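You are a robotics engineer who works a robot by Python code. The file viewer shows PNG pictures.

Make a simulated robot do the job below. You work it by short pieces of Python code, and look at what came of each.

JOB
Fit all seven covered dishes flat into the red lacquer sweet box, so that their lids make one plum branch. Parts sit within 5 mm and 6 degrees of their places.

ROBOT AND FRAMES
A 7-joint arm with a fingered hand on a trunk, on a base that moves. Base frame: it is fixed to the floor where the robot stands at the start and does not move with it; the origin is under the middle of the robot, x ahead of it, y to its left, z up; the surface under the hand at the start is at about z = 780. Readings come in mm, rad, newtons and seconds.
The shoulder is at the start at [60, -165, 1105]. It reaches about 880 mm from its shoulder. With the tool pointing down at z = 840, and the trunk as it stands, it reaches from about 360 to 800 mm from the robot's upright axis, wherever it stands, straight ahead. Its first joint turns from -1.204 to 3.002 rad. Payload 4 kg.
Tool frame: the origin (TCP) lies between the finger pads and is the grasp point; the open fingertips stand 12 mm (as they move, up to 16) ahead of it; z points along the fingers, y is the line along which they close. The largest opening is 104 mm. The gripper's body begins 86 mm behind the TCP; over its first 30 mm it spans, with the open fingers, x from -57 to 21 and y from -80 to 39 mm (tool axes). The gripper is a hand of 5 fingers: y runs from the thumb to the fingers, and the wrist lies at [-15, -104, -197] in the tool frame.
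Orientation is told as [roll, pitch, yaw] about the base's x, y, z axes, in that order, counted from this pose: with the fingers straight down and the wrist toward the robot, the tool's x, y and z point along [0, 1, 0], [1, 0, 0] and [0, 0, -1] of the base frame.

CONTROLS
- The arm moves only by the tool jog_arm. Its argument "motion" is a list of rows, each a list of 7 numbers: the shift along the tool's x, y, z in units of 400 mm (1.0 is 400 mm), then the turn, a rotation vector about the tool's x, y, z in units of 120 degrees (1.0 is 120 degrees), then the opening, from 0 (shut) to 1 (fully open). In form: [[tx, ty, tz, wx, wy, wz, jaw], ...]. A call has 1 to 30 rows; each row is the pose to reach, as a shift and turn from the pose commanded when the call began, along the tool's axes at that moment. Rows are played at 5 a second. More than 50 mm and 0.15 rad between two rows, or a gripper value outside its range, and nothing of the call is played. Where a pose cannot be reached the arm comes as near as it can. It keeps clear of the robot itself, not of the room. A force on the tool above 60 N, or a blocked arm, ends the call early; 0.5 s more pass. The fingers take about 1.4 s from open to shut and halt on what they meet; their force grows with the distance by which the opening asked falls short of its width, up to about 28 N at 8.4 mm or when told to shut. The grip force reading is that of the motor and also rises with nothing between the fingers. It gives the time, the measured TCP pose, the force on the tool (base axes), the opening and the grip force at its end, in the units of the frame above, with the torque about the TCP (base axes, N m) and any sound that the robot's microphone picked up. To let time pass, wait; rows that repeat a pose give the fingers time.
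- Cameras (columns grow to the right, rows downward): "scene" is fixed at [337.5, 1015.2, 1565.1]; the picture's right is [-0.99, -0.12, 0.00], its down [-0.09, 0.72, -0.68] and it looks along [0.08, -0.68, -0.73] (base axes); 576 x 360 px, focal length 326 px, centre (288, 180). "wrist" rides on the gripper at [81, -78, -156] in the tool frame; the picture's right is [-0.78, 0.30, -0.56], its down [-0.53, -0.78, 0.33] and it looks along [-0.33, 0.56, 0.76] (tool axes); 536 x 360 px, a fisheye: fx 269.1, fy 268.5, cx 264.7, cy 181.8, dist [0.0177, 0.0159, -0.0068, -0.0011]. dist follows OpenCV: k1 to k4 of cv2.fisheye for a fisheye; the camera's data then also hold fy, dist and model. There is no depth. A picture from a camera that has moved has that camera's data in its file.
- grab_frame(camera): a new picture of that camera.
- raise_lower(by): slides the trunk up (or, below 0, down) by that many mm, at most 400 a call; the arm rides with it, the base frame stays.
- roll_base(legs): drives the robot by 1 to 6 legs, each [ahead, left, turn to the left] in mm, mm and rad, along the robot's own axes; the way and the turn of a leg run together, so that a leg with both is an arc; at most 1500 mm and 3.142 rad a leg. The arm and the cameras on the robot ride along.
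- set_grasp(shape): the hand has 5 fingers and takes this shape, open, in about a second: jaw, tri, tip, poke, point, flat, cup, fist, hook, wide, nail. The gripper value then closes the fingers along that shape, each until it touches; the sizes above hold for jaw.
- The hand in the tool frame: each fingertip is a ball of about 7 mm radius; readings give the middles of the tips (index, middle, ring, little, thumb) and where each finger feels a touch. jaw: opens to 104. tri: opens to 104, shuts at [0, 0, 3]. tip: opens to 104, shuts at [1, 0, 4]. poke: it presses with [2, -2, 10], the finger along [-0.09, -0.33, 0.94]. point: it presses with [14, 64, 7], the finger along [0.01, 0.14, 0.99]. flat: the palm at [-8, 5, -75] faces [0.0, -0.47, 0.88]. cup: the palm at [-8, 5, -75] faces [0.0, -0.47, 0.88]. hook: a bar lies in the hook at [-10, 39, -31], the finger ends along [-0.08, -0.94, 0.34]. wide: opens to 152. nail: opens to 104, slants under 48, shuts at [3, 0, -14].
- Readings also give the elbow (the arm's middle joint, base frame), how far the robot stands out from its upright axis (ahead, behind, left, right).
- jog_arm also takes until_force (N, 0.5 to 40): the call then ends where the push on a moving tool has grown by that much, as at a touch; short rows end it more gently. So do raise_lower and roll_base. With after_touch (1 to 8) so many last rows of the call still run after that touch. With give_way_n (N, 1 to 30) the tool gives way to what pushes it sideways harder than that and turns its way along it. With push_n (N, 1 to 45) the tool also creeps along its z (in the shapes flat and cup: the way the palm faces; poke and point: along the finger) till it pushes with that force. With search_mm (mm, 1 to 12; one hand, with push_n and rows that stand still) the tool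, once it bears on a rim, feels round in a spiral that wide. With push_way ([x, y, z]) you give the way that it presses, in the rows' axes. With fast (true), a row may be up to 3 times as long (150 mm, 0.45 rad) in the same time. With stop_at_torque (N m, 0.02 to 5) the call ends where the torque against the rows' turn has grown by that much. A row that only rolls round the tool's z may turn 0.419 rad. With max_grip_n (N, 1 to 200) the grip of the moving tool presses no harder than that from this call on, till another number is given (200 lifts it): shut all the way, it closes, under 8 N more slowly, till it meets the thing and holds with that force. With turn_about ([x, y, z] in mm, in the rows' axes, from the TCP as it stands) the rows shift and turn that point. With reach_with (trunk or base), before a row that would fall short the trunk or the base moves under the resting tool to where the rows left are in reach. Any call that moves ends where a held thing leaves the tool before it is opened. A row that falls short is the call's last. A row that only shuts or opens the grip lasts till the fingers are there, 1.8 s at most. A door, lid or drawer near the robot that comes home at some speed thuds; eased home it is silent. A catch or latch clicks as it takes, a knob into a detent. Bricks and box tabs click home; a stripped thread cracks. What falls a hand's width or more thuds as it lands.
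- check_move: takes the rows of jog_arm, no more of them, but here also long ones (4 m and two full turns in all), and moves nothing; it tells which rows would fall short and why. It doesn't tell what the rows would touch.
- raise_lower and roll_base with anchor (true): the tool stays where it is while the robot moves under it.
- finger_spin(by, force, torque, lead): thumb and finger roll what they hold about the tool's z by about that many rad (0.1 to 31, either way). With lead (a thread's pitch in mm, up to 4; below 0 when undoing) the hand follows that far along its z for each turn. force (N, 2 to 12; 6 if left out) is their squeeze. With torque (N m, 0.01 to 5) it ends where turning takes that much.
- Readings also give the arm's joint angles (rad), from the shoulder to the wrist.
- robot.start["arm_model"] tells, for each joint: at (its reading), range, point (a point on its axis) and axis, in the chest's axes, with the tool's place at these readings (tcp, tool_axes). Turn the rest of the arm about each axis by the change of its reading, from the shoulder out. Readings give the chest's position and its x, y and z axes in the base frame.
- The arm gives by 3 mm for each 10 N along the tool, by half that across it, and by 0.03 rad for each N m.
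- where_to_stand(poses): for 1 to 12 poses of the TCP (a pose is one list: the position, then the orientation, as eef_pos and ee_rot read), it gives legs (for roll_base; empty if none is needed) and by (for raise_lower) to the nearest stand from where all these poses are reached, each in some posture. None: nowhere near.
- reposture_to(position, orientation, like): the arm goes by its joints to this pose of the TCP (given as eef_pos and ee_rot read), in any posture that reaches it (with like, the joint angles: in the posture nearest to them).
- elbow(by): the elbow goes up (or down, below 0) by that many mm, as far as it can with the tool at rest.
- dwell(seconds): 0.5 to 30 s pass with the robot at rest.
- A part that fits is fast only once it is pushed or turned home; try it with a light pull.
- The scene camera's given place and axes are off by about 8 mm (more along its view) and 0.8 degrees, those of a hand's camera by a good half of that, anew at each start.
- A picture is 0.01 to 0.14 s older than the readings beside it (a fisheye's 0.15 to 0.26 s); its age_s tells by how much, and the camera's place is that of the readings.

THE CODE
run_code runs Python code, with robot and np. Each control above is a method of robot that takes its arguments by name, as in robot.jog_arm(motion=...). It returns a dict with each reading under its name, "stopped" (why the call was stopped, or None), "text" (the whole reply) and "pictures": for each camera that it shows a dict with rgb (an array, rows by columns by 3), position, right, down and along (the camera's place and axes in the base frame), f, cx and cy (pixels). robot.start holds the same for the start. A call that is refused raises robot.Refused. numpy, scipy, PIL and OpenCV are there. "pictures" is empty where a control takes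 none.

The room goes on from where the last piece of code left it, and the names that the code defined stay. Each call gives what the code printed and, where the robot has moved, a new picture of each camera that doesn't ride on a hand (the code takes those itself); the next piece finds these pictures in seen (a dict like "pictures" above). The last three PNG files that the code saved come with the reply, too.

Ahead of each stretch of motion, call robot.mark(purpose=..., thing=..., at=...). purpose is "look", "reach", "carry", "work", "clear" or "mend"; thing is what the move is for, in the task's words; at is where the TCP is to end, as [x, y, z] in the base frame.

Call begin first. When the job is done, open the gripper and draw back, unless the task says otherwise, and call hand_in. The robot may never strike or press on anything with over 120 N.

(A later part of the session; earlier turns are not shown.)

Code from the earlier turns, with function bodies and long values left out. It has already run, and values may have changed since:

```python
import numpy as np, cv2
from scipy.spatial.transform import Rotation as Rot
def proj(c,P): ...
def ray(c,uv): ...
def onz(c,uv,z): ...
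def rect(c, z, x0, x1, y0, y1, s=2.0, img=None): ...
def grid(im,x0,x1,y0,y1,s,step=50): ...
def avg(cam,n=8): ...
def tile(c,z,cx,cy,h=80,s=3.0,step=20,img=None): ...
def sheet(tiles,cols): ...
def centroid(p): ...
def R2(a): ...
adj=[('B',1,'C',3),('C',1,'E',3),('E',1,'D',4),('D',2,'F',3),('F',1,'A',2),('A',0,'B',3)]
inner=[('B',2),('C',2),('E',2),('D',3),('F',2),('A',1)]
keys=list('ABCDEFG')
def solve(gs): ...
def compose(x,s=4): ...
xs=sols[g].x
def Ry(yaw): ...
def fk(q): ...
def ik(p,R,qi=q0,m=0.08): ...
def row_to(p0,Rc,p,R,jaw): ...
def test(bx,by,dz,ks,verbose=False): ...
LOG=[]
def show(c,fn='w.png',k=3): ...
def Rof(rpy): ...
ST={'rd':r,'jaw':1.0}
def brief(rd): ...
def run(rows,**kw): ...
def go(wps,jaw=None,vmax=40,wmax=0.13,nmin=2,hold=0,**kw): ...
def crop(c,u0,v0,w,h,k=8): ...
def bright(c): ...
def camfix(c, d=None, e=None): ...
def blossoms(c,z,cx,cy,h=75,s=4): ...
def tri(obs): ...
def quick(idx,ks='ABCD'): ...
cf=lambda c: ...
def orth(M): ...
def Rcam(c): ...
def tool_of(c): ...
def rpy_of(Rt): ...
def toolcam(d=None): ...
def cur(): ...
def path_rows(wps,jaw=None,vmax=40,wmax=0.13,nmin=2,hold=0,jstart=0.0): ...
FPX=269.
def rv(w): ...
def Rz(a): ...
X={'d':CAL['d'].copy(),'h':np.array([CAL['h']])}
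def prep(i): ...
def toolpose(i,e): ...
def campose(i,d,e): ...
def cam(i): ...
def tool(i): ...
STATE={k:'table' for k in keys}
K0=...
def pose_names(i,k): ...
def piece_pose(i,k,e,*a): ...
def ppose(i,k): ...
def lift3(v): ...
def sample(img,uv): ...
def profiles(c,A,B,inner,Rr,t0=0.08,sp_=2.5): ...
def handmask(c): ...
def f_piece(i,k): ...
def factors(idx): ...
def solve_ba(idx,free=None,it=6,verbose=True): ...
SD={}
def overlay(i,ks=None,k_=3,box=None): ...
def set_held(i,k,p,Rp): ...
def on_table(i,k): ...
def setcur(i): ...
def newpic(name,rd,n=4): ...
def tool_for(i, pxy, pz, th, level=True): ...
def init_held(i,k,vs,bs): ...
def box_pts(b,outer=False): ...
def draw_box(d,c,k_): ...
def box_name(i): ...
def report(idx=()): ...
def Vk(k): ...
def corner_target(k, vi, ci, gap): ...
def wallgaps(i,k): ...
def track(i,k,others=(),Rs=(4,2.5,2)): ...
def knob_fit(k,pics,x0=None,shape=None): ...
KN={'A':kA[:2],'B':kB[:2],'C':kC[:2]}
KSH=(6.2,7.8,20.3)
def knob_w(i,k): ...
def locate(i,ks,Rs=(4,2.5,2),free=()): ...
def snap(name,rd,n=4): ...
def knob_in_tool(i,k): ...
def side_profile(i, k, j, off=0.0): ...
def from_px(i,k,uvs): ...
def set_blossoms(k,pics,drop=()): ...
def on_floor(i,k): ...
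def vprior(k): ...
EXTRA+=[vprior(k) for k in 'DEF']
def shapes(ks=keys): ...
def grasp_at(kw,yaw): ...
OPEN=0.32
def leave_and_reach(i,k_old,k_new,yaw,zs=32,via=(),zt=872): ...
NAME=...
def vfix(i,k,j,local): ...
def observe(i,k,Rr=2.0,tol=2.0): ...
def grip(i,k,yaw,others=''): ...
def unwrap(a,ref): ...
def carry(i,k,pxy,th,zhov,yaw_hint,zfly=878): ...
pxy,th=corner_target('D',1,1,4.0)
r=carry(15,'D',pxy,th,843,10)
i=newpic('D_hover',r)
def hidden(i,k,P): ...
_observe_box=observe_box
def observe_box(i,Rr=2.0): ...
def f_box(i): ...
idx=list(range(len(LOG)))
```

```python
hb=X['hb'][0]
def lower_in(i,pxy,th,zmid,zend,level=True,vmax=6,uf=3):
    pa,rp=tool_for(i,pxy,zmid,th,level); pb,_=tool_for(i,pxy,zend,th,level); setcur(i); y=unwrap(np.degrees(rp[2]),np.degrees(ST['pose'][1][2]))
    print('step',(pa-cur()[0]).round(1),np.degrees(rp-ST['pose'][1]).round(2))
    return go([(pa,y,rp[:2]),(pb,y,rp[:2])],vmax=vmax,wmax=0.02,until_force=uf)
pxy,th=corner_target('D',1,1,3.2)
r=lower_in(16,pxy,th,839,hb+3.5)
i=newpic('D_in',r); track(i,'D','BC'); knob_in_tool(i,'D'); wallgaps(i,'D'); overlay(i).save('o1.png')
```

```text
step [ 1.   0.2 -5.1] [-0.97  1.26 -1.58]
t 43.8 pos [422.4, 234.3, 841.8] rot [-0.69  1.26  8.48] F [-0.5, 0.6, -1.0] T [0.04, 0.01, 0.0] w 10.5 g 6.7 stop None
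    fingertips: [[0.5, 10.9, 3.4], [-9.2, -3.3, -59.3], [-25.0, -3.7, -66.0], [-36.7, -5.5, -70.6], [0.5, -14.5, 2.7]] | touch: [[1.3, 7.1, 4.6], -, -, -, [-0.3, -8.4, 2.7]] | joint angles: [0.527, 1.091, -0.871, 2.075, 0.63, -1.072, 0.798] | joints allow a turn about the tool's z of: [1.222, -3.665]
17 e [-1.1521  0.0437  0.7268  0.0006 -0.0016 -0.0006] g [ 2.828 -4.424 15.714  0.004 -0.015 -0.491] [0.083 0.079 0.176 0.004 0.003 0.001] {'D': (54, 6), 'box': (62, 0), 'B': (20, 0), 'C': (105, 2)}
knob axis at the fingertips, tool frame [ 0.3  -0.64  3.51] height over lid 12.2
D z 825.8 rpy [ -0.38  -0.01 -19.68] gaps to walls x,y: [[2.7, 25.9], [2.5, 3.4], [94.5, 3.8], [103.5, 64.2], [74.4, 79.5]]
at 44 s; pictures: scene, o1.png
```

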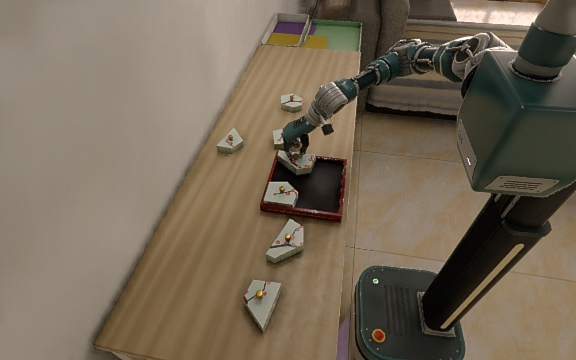

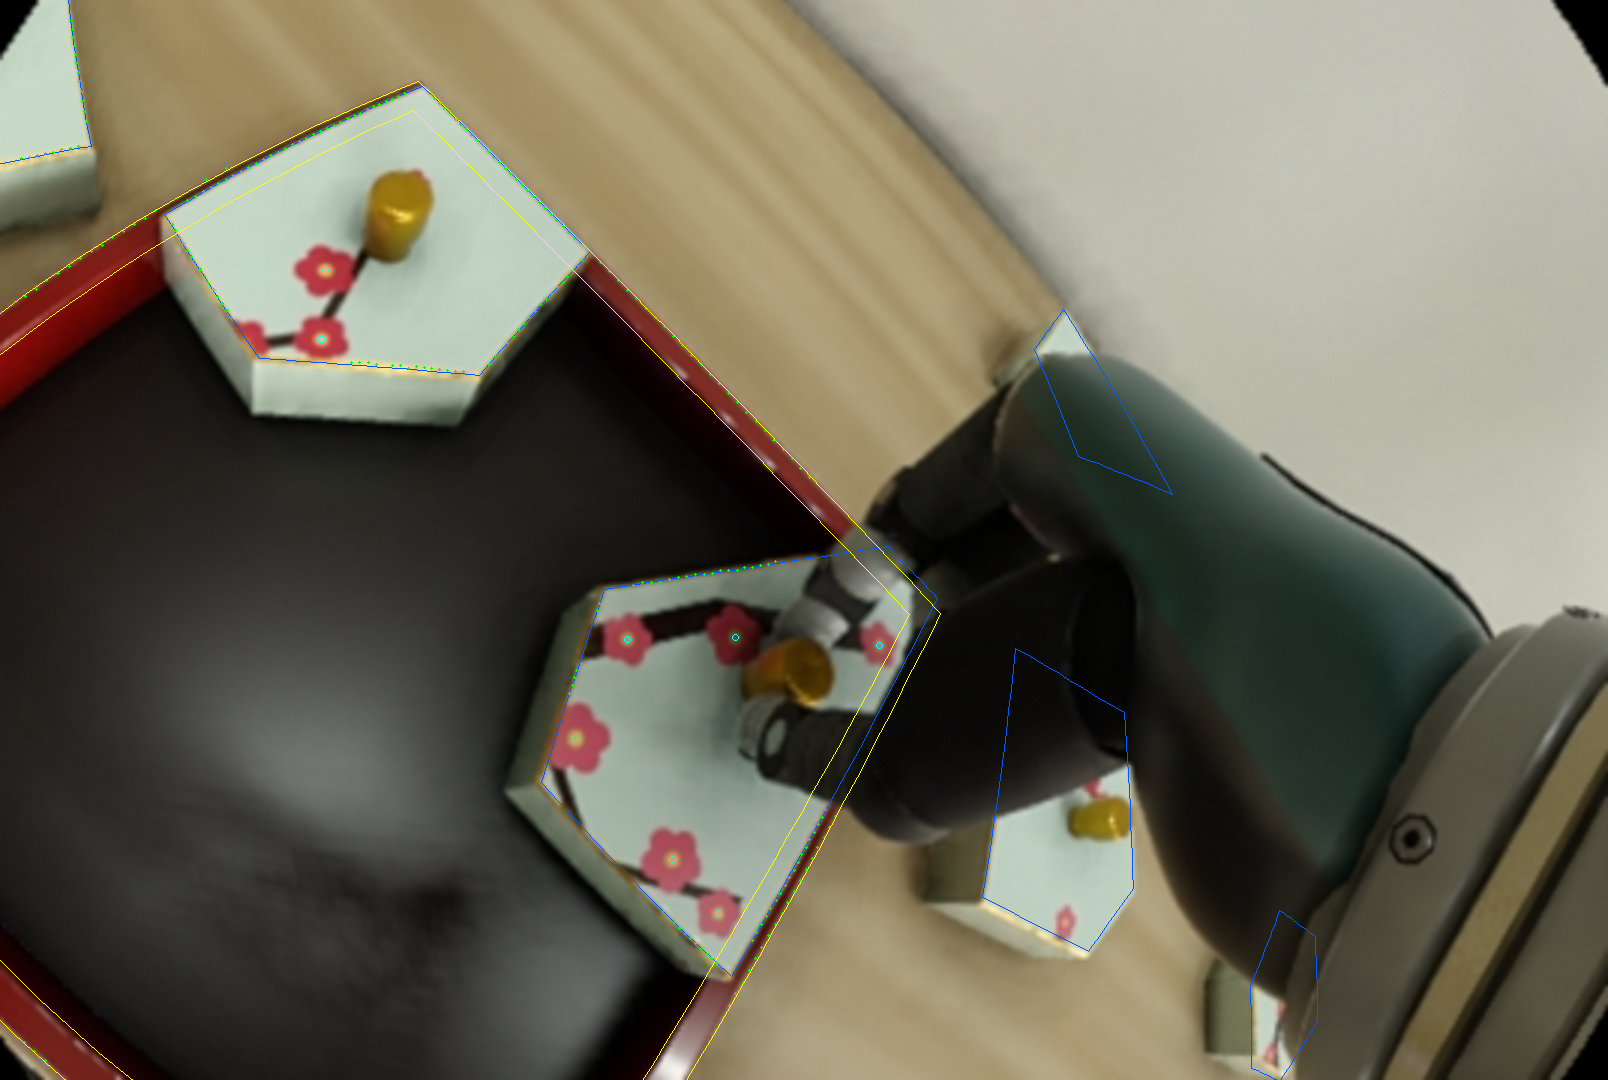

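```python
def set_down(i,k,pxy,th,uf=4,press=0.8):
    p,Rp=ppose(i,k); setcur(i); p0,_=cur(); rp0=ST['pose'][1]
    da=(th-np.arctan2(Rp[1,0],Rp[0,0])+np.pi)%(2*np.pi)-np.pi; dp=np.r_[pxy-p[:2],0]-(Rz(da)@(p-p0)-(p-p0)); dz=X['hb'][0]-p[2]; print('step',dp.round(2),round(np.degrees(da),2),round(dz,1))
    y=np.degrees(rp0[2]+da)
    return go([(p0+dp+[0,0,dz*0.6],y,rp0[:2]),(p0+dp+[0,0,dz-press],y,rp0[:2])],vmax=2.5,nmin=4,until_force=uf)
pxy,th=corner_target('D',1,1,1.0)
r=set_down(17,'D',pxy,th)
i=newpic('D_down',r); track(i,'D','BC'); knob_in_tool(i,'D'); wallgaps(i,'D'); overlay(i,box=(130,130,350,350),k_=5).save('o1.png')
```

```text
step [ 1.26 -2.67  0.  ] 0.16 -4.5
t 44.9 pos [422.9, 232.6, 835.6] rot [-0.69  1.26  8.48] F [-1.1, 0.3, -1.0] T [-0.04, -0.01, 0.03] w 10.5 g 6.9 stop None
    fingertips: [[0.5, 10.9, 3.4], [-9.2, -3.3, -59.3], [-25.0, -3.7, -66.0], [-36.7, -5.5, -70.6], [0.5, -14.5, 2.7]] | touch: [[0.9, 6.7, 3.7], -, -, -, [-0.1, -9.2, 2.9]] | joint angles: [0.518, 1.091, -0.874, 2.065, 0.623, -1.056, 0.796] | joints allow a turn about the tool's z of: [1.222, -3.665]
18 e [ 0.2492 -0.6324  1.5478  0.001  -0.0029 -0.0006] g [ 2.884 -4.461 15.578  0.005 -0.016 -0.49 ] [0.084 0.082 0.18  0.004 0.003 0.001] {'D': (54, 6), 'box': (58, 0), 'B': (17, 0), 'C': (104, 2)}
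knob axis at the fingertips, tool frame [ 0.34 -0.68  3.51] height over lid 12.0
D z 821.8 rpy [ -0.32   0.06 -19.62] gaps to walls x,y: [[2.2, 23.8], [2.0, 1.3], [95.1, 1.5], [104.0, 61.9], [74.0, 77.3]]
at 45 s; pictures: scene, o1.png
```

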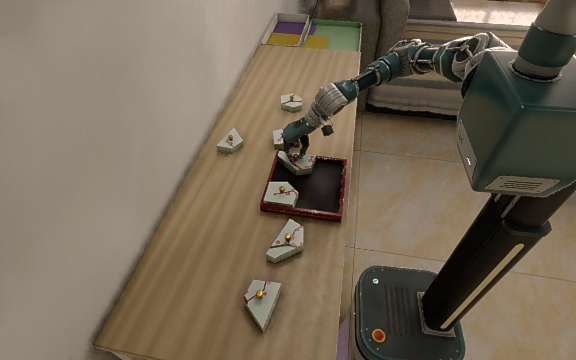

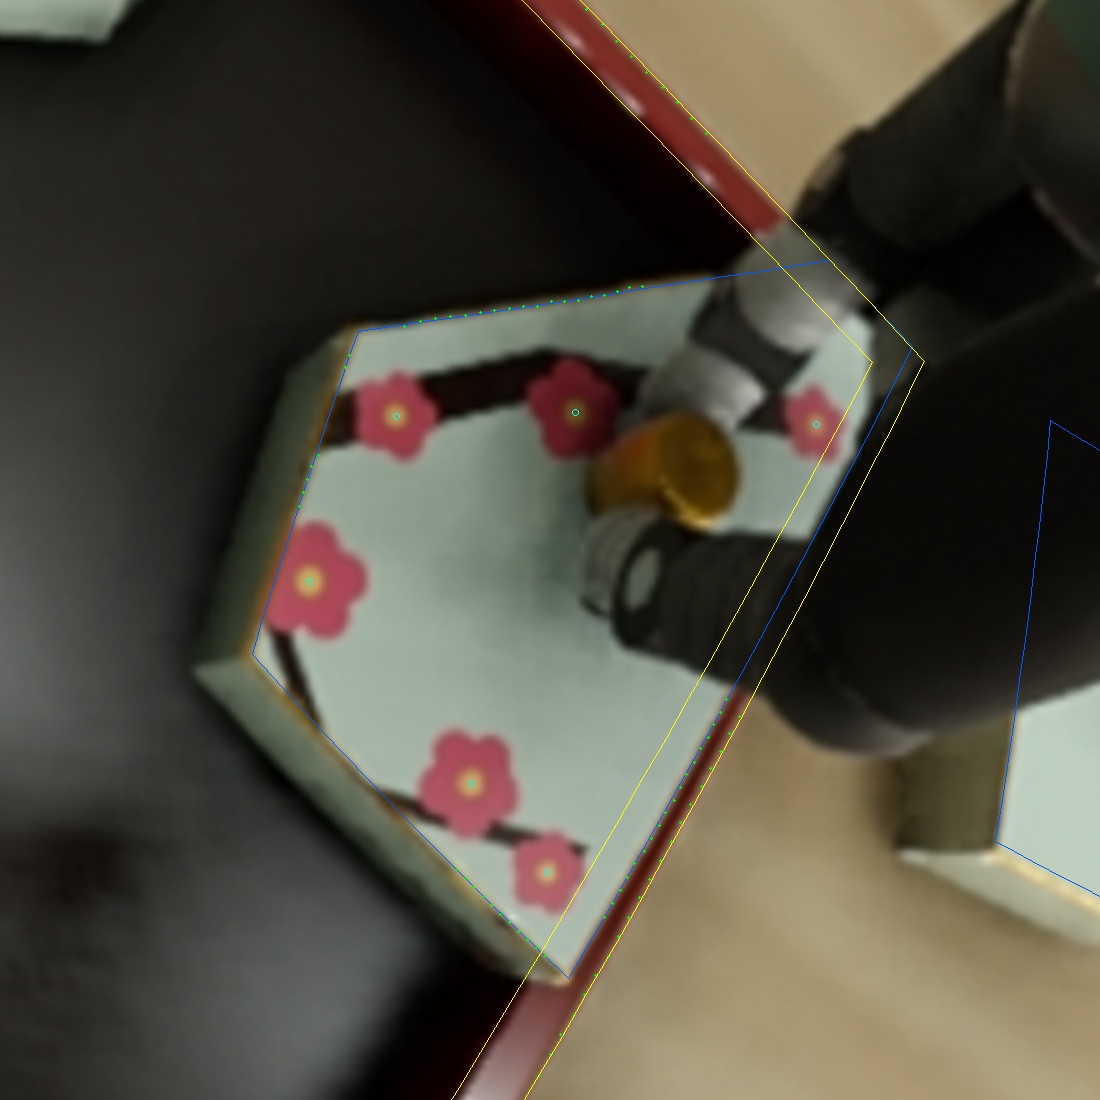

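```python
idx=list(range(len(LOG)))
for Rr in(3,2):
    for j in(16,17,18): observe(j,'F',Rr,3)
    solve_ba(idx)
report([0]); shapes('EF')
KN['E']=knob_fit('E',[0],(2,-3),KSH)[:2]; KN['F']=knob_fit('F',[0,16,17],(3,-4),KSH)[:2]
def leave_and_reach(i,k_old,k_new,yaw,zs=30,via=(),zt=874,seat=None,off=(0,0,0)):
    p,Rp=ppose(i,k_old); nm=f'p{k_old}{i}'; X[nm]=np.r_[p[:2],np.arctan2(Rp[1,0],Rp[0,0])]
    setcur(i); p0,Rc=cur(); y0=np.degrees(ST['pose'][1][2])
    if seat is not None:
        row=row_to(p0,Rc,p0+seat,Rc,0.0); run([row,row]); p0=p0+seat; ST['pose']=(p0,ST['pose'][1]); X[nm][:2]+=np.array(seat[:2])*0.7
    robot.mark(purpose='clear',thing='covered dish in the box',at=[p0[0],p0[1],p0[2]+25])
    rd=run([[0,0,0,0,0,0,OPEN]]); STATE[k_old]=nm
    kw=np.r_[K0[k_new]+KN[k_new],X['h'][0]]; pg=grasp_at(kw,yaw)
    robot.mark(purpose='reach',thing=NAME[k_new],at=pg.tolist())
    u=(pg-p0)*[1,1,0]
    wps=[(p0+[0,0,22],y0),(p0*[1,1,0]+0.12*u+[0,0,zt],y0+0.12*(yaw-y0)),*via,(p0*[1,1,0]+0.85*u+[0,0,zt],y0+0.88*(yaw-y0)),(pg+[0,0,zs]+off,yaw)]
    rows=path_rows(wps,vmax=38,wmax=0.125)
    chk=robot.check_move(motion=rows)['text']
    if not chk.startswith('every row'): print(chk); return None
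    return run(rows)
r=leave_and_reach(18,'D','E',20,seat=np.array([0.8,0,-1.3]))
i=newpic('E_in',r); locate(i,'EF',Rs=(6,4,2.5)); overlay(i).save('o1.png')
```

```text
cost 698.5 it 4
cost 697.5 it 4
d [-3.837   7.7409  7.2385  0.006   0.0111 -0.005 ] [0.4657 0.4412 0.8967 0.001  0.0008 0.0011] h [807.8] [0.9]
box [381.084 311.577  -0.06  110.409 110.546 808.419  10.117] [0.505 0.443 0.001 0.231 0.198 1.026 0.247]
0 [-0.1106 -1.0433  0.753  -0.0007  0.002   0.0004] {'D': (16, 1), 'E': (57, 1), 'F': (69, 4)} []
E [  1.4 -13.7] 5243 [113.5  88.   54.2  53.2] knob None
F [ 5.7 -5.4] 7422 [70.4 72.  40.7 60.7 89.8] knob None
E knob [ 0.21 -8.18  6.2   7.8  20.3 ] [14] 0.65
F knob [  3.14 -10.27   6.2    7.8   20.3 ] [21, 15, 15] 0.39
t 45.4 pos [423.4, 232.7, 835.4] rot [-0.69  1.26  8.48] F [-0.4, -0.4, 0.5] T [0.01, 0.02, -0.01] w 10.5 g 7.6 stop None
    fingertips: [[0.5, 10.9, 3.4], [-9.2, -3.3, -59.3], [-25.0, -3.7, -66.0], [-36.7, -5.5, -70.6], [0.5, -14.5, 2.7]] | touch: [[0.6, 5.6, 3.7], -, -, -, [0.2, -8.5, 3.0]] | joint angles: [0.518, 1.087, -0.874, 2.061, 0.623, -1.056, 0.794] | joints allow a turn about the tool's z of: [1.222, -3.665]
t 47.1 pos [423.2, 232.1, 835.0] rot [-0.69  1.26  8.48] F [0.5, 0.0, 0.2] T [0.03, -0.03, -0.01] w 33.9 g 0.0 stop None
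    mean force: [-0.09, 0.03, 0.38] | fingertips: [[-0.2, 23.8, 4.1], [-8.2, -3.9, -47.9], [-25.0, -7.3, -56.4], [-36.4, -8.4, -62.3], [-0.3, -24.9, 3.2]] | joint angles: [0.518, 1.087, -0.874, 2.061, 0.623, -1.056, 0.794] | joints allow a turn about the tool's z of: [1.222, -3.665]
t 49.4 pos [664.5, 148.7, 850.5] rot [-0.23  0.   19.88] F [0.2, 0.0, 0.1] T [-0.02, -0.01, 0.0] w 33.9 g 0.0 stop None
    fingertips: [[-0.2, 23.8, 4.1], [-8.2, -3.9, -47.9], [-25.2, -7.4, -54.6], [-36.1, -7.9, -62.0], [-0.3, -24.9, 3.2]] | joint angles: [1.018, 0.623, -0.836, 0.866, 1.185, -0.935, -0.337] | joints allow a turn about the tool's z of: [1.745, -0.349]
19 e [-0.0095 -0.3538 -0.4906 -0.0002  0.0001  0.0003] {'E': (83, 1)} tool [664.5 147.9 849.4] [-0.14  0.01 19.8 ] []
at 49 s; pictures: scene, o1.png
```

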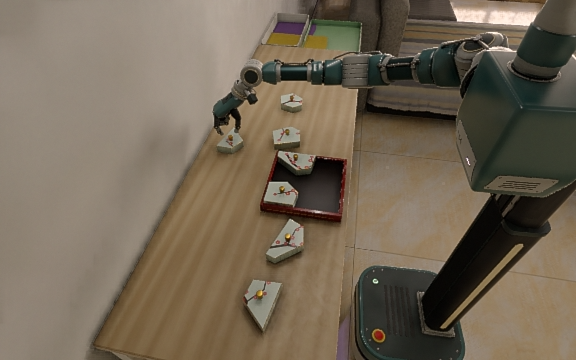

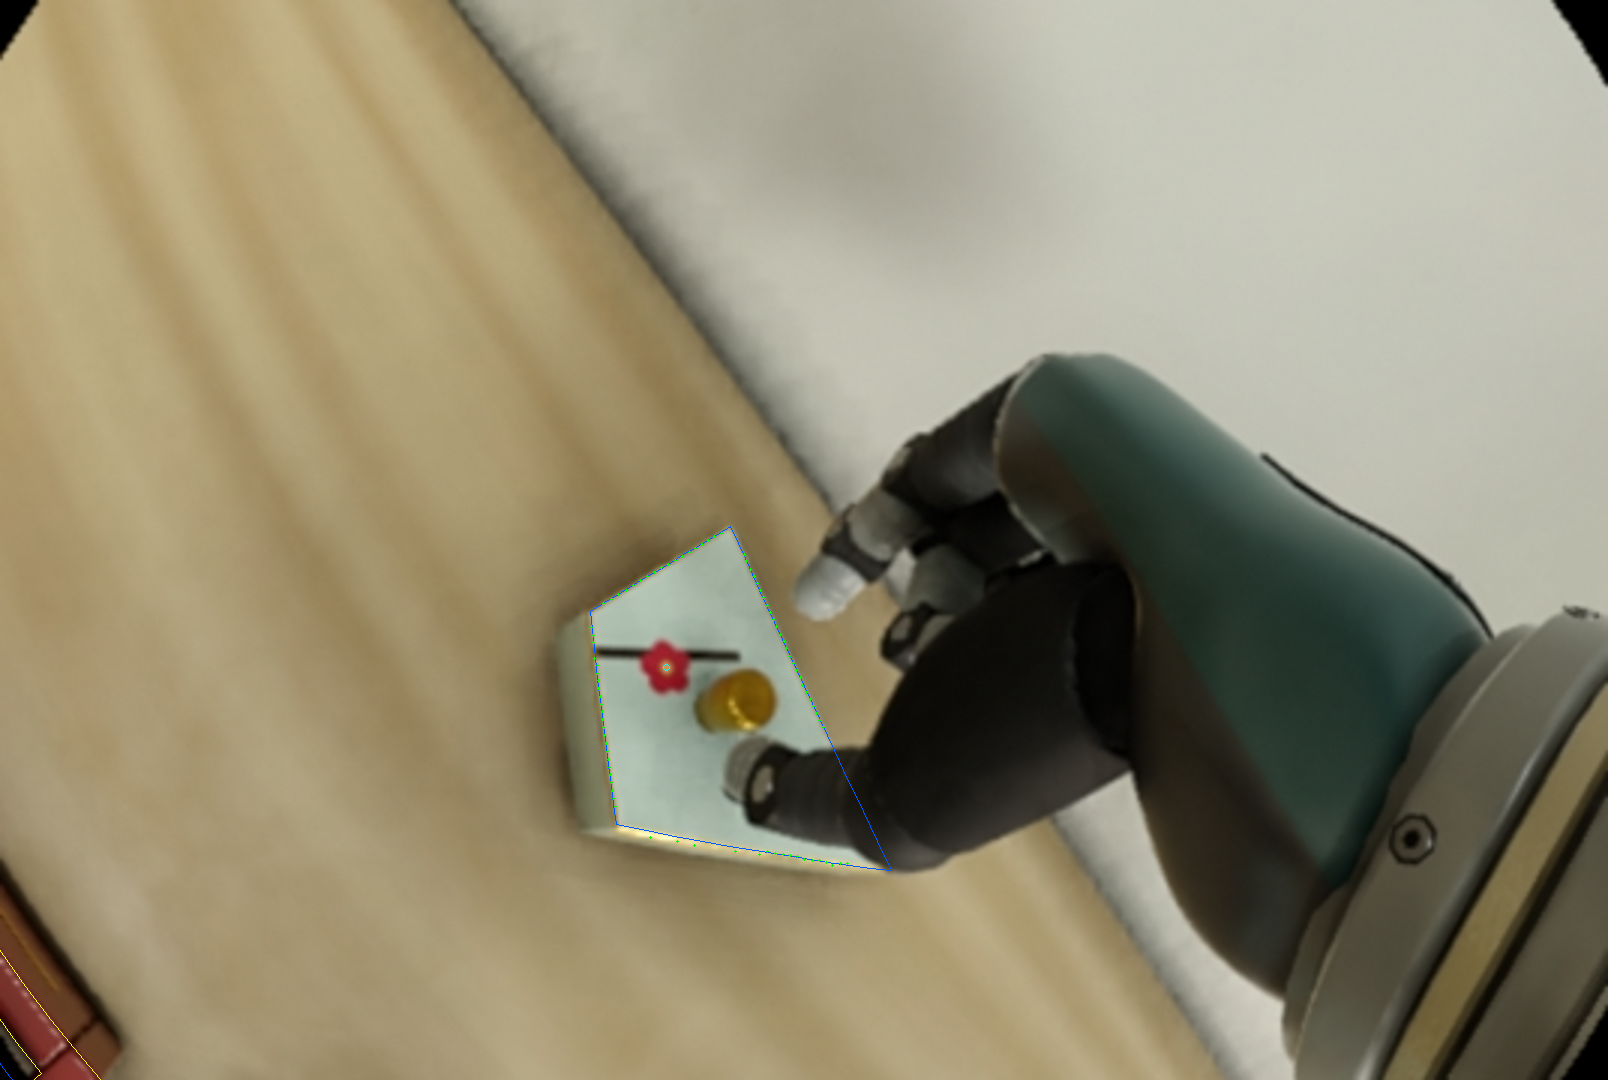

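```python
idx=list(range(len(LOG)))
for Rr in(2.5,2):
    observe(19,'E',Rr,3); observe(0,'E',Rr,3); solve_ba(idx)
KN['E']=knob_fit('E',[0,19],KN['E'],KSH)[:2]; shapes('E')
KY=-1.6
def grasp_at(kw,yaw): return np.array(kw)+[0,0,15]-Ry(np.radians(yaw))@np.array([0.35,KY,0])
def around(i,k,yaw,others='',dz=4):
    kw=knob_w(i,k); pg=grasp_at(kw,yaw)+[0,0,dz]; setcur(i); print('to',pg.round(1),'from',cur()[0].round(1))
    rd=run(path_rows([(pg,yaw)],vmax=10,nmin=4))
    j=newpic(k+'_around',rd); locate(j,k+others); knob_in_tool(j,k); return j
def close_on(i,k,others=''):
    p,Rp=ppose(i,k); tp,Rt=tool(i); kt=Rt.T@(p+Rp@np.r_[KN[k],11.5]-tp); d=kt-[0.35,KY,3.5]; d[1]*=0.6; print('shift',d.round(2))
    row=[*(d/400),0,0,0,ST['jaw']]; 
    rd=run([row[:6]+[0.26],row[:6]+[0.2],row[:6]+[0.0]],max_grip_n=7.5); STATE[k]='held'; X[f'g{i}']=np.zeros(6)
    j=newpic(k+'_grip',rd); X.pop(f'g{i}')
    if others: locate(j,others)
    set_held(j,k,p,Rp); EXTRA.append(on_table(j,k)); track(j,k,others,Rs=(5,3,2)); knob_in_tool(j,k); return j
i=around(19,'E',20)
i=close_on(i,'E'); overlay(i).save('o1.png')
```

```text
cost 713.2 it 4
cost 712.0 it 4
E knob [-0.5  -8.89  6.2   7.8  20.3 ] [12, 46] 0.45
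E [  1.2 -13.5] 5272 [112.5  86.7  55.7  53.5] knob [-0.50360548 -8.89023169]
to [665.1 146.3 826.8] from [664.4 148.  849.6]
t 50.7 pos [667.0, 145.3, 826.6] rot [-0.11  0.23 20.34] F [0.1, -0.9, 0.0] T [-0.02, 0.03, 0.01] w 33.9 g 0.0 stop None
    fingertips: [[-0.2, 23.8, 4.1], [-8.2, -3.9, -47.9], [-25.2, -7.4, -54.6], [-36.1, -7.9, -62.0], [-0.3, -24.9, 3.2]] | joint angles: [1.009, 0.585, -0.826, 0.778, 1.204, -0.897, -0.414] | joints allow a turn about the tool's z of: [1.745, -0.349]
20 e [-0.2914 -0.66    1.5593 -0.     -0.0002 -0.0002] {'E': (68, 1)} tool [667.7 147.  827.5] [-0.13  0.12 20.4 ] []
knob axis at the fingertips, tool frame [ 0.62 -4.21  3.51] height over lid 16.2
shift [ 0.28 -1.56  4.67]
t 52.9 pos [664.3, 146.4, 823.1] rot [-0.23  0.11 20.34] F [0.4, 0.1, 0.2] T [-0.01, 0.0, 0.02] w 13.7 g 7.5 stop None
    mean force: [-0.06, -0.03, 0.06] | fingertips: [[1.1, 12.4, 3.2], [-7.8, -3.3, -52.6], [-24.6, -6.5, -60.8], [-36.8, -6.7, -66.2], [-0.4, -14.7, 3.1]] | touch: [[1.8, 7.0, 4.9], -, -, -, [0.6, -8.5, 2.4]] | joint angles: [0.997, 0.588, -0.824, 0.784, 1.204, -0.89, -0.414] | joints allow a turn about the tool's z of: [1.745, -0.349]
21 e [ 0.     -0.      0.4105 -0.      0.0001  0.    ] g [ 8.625  3.874 15.121  0.003 -0.005 -0.355] [0.132 0.217 0.377 0.004 0.005 0.003] {'E': (62, 1)}
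knob axis at the fingertips, tool frame [0.43 0.26 3.51] height over lid 11.7
at 53 s; pictures: scene, o1.png
```

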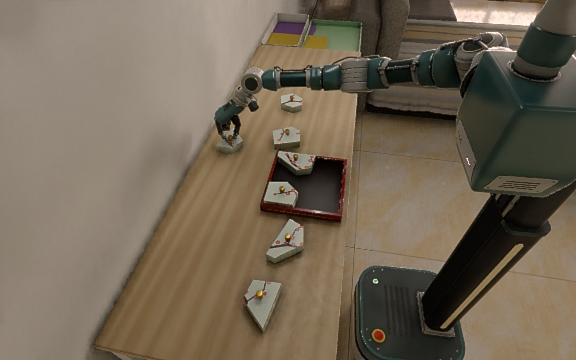

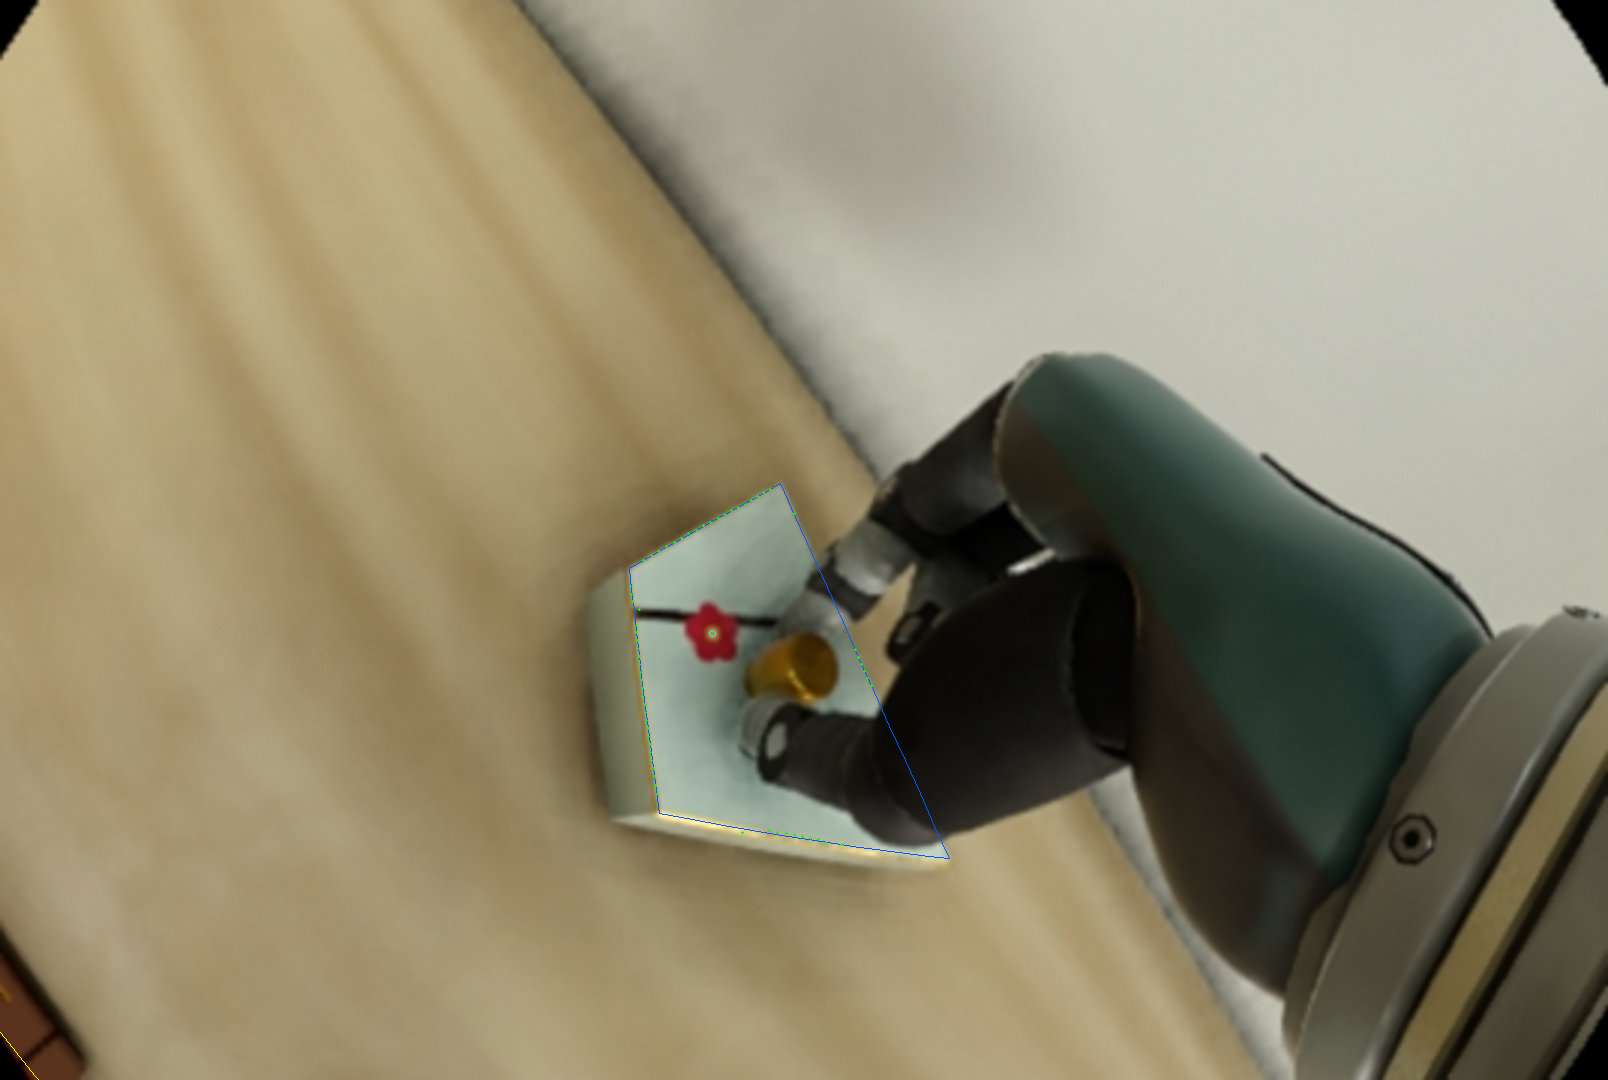

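```python
from scipy.optimize import minimize
ADJ=adj+[(k,e,'G',j) for j,(k,e) in enumerate(inner)]
WALL={'C':[(0,0),(4,3)],'D':[(0,0),(1,1)],'E':[(0,0)],'F':[(4,1),(0,2)],'A':[(3,2)],'B':[(4,2),(0,3)],'G':[]}
CW,CP=1.2,2.0   # outline distance at which dish and wall, or two dishes, touch
def placed_poly(j,state=None):
    s=(state or STATE)[j]; q=X[s]; return Vk(j)@R2(q[2]).T+q[:2]
def gaps_of(k,W,placed=None):
    out={}; C=box_pts(X['box'])[:,:2]; n=len(W)
    def dl(P,A,B):  # distance to the right of A->B (clockwise polygon: inside)
        T=(B-A)/np.linalg.norm(B-A); return (P-A)@np.array([T[1],-T[0]])
    for e,w in WALL[k]: out[f'w{w}']=dl(W[[e,(e+1)%n]],C[w],C[(w+1)%4])-CW
    for a,i_,b,j in ADJ:
        for (a,i_,b,j) in((a,i_,b,j),(b,j,a,i_)):
            if a==k and (placed is not None and b in placed or placed is None and STATE[b] not in('table','held')):
                Q=placed[b] if placed is not None else placed_poly(b); out[b]=-dl(W[[i_,(i_+1)%n]],Q[j],Q[(j+1)%len(Q)])-CP
    return out
def best_pose(k,x0,wall_w=1.0):
    def G(x):
        g=gaps_of(k,Vk(k)@R2(x[2]/60).T+x[:2]); return np.concatenate([v/(wall_w if n[0]=='w' else 1) for n,v in g.items()])
    o=minimize(lambda x:np.log(np.exp(-3*np.clip(G(x),-20,50)).sum()),[x0[0],x0[1],x0[2]*60],method='Nelder-Mead',options=dict(xatol=1e-3,fatol=1e-6,maxiter=4000,initial_simplex=np.array([x0[0],x0[1],x0[2]*60])+np.vstack([np.zeros(3),np.eye(3)*2])))
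    x=o.x; print(k,'best',x[:2].round(1),np.degrees(x[2]/60).round(2),{n:v.round(1).tolist() for n,v in gaps_of(k,Vk(k)@R2(x[2]/60).T+x[:2]).items()}); return x[:2],x[2]/60
def guess(k):
    j=keys.index(k); b=X['box']; th=xs[3*j+2]+np.pi/2+b[2]; th=(th+np.pi)%(2*np.pi)-np.pi
    return np.r_[b[:2]+R2(b[2]+np.pi/2)@xs[3*j:3*j+2]-R2(th)@centroid(Vk(k))[0],th]
def held_gaps(i,k):
    p,Rp=ppose(i,k); print(k,'z',p[2].round(1),'rpy',np.degrees(Rot.from_matrix(Rp).as_euler('xyz')).round(2))
    for nm,dz in(('top',0),('bottom',27)):
        W=((lift3(Vk(k))-[0,0,dz])@Rp.T+p)[:,:2]; print('  play',nm,{n:v.round(1).tolist() for n,v in gaps_of(k,W).items()})
pxy,th=best_pose('E',guess('E'))
r=carry(21,'E',pxy,th,855,33)
i=newpic('E_hover',r); track(i,'E','BC',Rs=(5,3,2)); knob_in_tool(i,'E')
for Rr in(3,2): observe(i,'D',Rr,3); solve_ba([i],free=[f'e{i}',STATE['D']],verbose=False)
wallgaps(i,'D'); held_gaps(i,'E'); overlay(i).save('o1.png')
```

```text
E best [455.4 301.5] 15.1 {'w0': [0.9, 1.4], 'C': [0.9, 1.3], 'D': [1.8, 0.8]}
to [457.3 292.3 870.1] 35.4
t 55.7 pos [456.8, 291.2, 873.6] rot [ 0.    0.06 35.24] F [-1.0, -0.9, -1.3] T [0.01, -0.03, -0.01] w 15.1 g 7.5 stop None
    fingertips: [[1.3, 11.4, 3.0], [-7.9, -1.8, -58.9], [-24.8, -4.4, -64.9], [-37.3, -4.9, -71.0], [1.8, -15.0, 1.2]] | touch: [[1.4, 7.1, 3.2], -, -, -, [2.3, -7.4, 2.8]] | joint angles: [0.71, 0.974, -0.906, 1.941, 1.0, -1.009, 0.206] | joints allow a turn about the tool's z of: [2.618, -3.142]
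22 e [-0.3518 -1.7862  3.1576  0.0002  0.0007 -0.0014] g [ 8.407  5.38  16.53   0.028  0.019 -0.441] [0.223 0.331 0.597 0.007 0.014 0.004] {'E': (58, 1), 'box': (67, 0), 'B': (55, 4), 'C': (73, 2)}
knob axis at the fingertips, tool frame [0.21 1.38 3.65] height over lid 13.0
D z 820.7 rpy [  0.     0.   -19.79] gaps to walls x,y: [[2.4, 24.0], [2.2, 1.5], [94.6, 2.1], [103.7, 62.5], [74.0, 77.7]]
E z 858.7 rpy [0.97 1.8  9.88]
  play top {'w0': [-4.2, 6.6], 'C': [-0.0, 5.2], 'D': [-3.0, 3.6]}
  play bottom {'w0': [-3.3, 7.5], 'C': [-0.4, 4.8], 'D': [-3.3, 3.2]}
at 56 s; pictures: scene, o1.png
```

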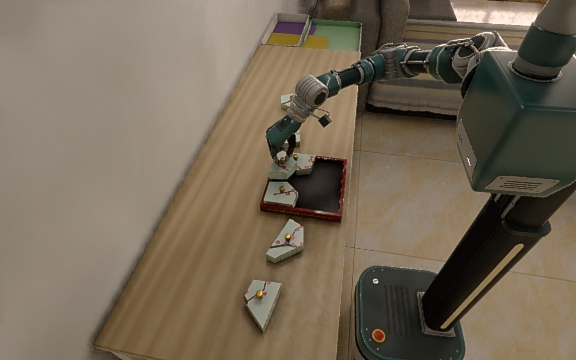

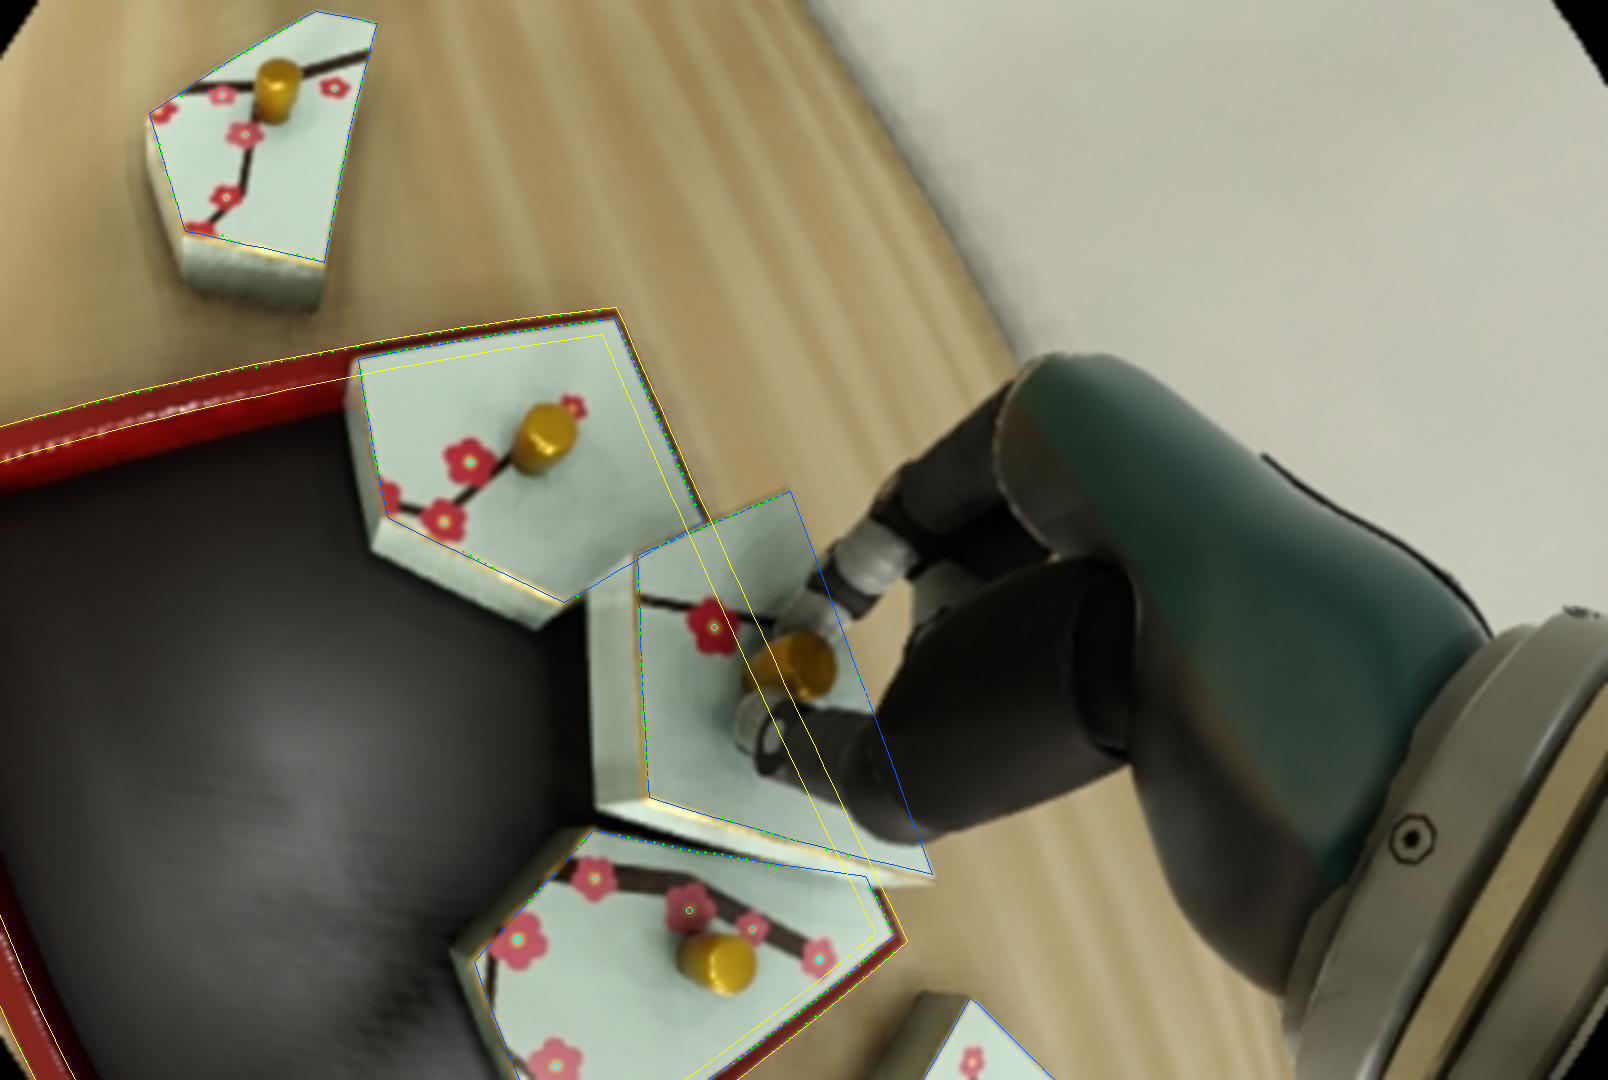

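```python
def full(extra=()):
    idx=list(range(len(LOG))); solve_ba(idx,it=4); report(extra); print('hb',X['hb'].round(1),'rho',X['rho'].round(2))
full(); 
for k in 'ECD': observe(22,k,2,2)
observe_box(22,2); full([21,22]); shapes('CDE'); wallgaps(22,'C'); wallgaps(22,'D'); held_gaps(22,'E')
pxy,th=best_pose('E',guess('E'))
overlay(22,box=(170,140,330,320),k_=7).save('o1.png')
```

```text
cost 817.2 it 3
d [-3.8271  7.805   6.8583  0.0062  0.011  -0.0049] [0.4618 0.4336 0.8783 0.0009 0.0008 0.001 ] h [808.] [0.9]
box [380.909 311.862  -0.06  110.286 110.388 808.913  10.046] [0.488 0.42  0.001 0.192 0.166 1.001 0.207]
hb [820.6] rho [0.95]
cost 816.8 it 3
d [-3.8306  7.8139  6.8639  0.0062  0.011  -0.0049] [0.4618 0.4336 0.8782 0.0009 0.0008 0.001 ] h [808.] [0.9]
box [380.917 311.867  -0.06  110.28  110.382 808.882  10.065] [0.488 0.42  0.001 0.192 0.166 1.001 0.208]
21 [ 0.      0.     -0.0567 -0.      0.0001 -0.    ] {'E': (62, 1)} [ 8.456  3.626 14.4    0.003 -0.004 -0.357]
22 [-0.2423 -1.4112  2.9823 -0.0004  0.0002 -0.001 ] {'E': (57, 1), 'box': (67, 0), 'B': (55, 4), 'C': (73, 2), 'D': (55, 6)} [ 8.447  4.736 15.199  0.027  0.031 -0.442]
hb [820.6] rho [0.92]
C [2.8 4.1] 6579 [74.3 54.1 52.5 47.8 86. ] knob [ 1.13667871 -0.8481611 ]
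D [-0.1 -3.5] 6724 [ 22.5 123.8  61.   45.7  89.5] knob [ 4.67253658 -0.32184277]
E [  0.9 -13.1] 5231 [112.7  86.8  54.8  53.5] knob [-0.50360548 -8.89023169]
C z 820.6 rpy [  0.     0.   -41.42] gaps to walls x,y: [[1.1, 1.1], [1.3, 75.4], [54.6, 84.9], [92.6, 48.8], [87.2, 1.3]]
D z 820.6 rpy [  0.     0.   -19.78] gaps to walls x,y: [[2.2, 24.0], [2.1, 1.4], [94.7, 2.0], [103.8, 62.3], [73.8, 77.6]]
E z 859.6 rpy [0.6  2.39 9.81]
  play top {'w0': [-3.6, 7.3], 'C': [0.0, 5.2], 'D': [-3.7, 3.8]}
  play bottom {'w0': [-2.5, 8.5], 'C': [-0.2, 5.0], 'D': [-4.4, 3.2]}
E best [455.4 301.4] 15.18 {'w0': [1.2, 1.6], 'C': [1.2, 1.4], 'D': [1.7, 1.1]}
at 56 s; pictures: o1.png
```

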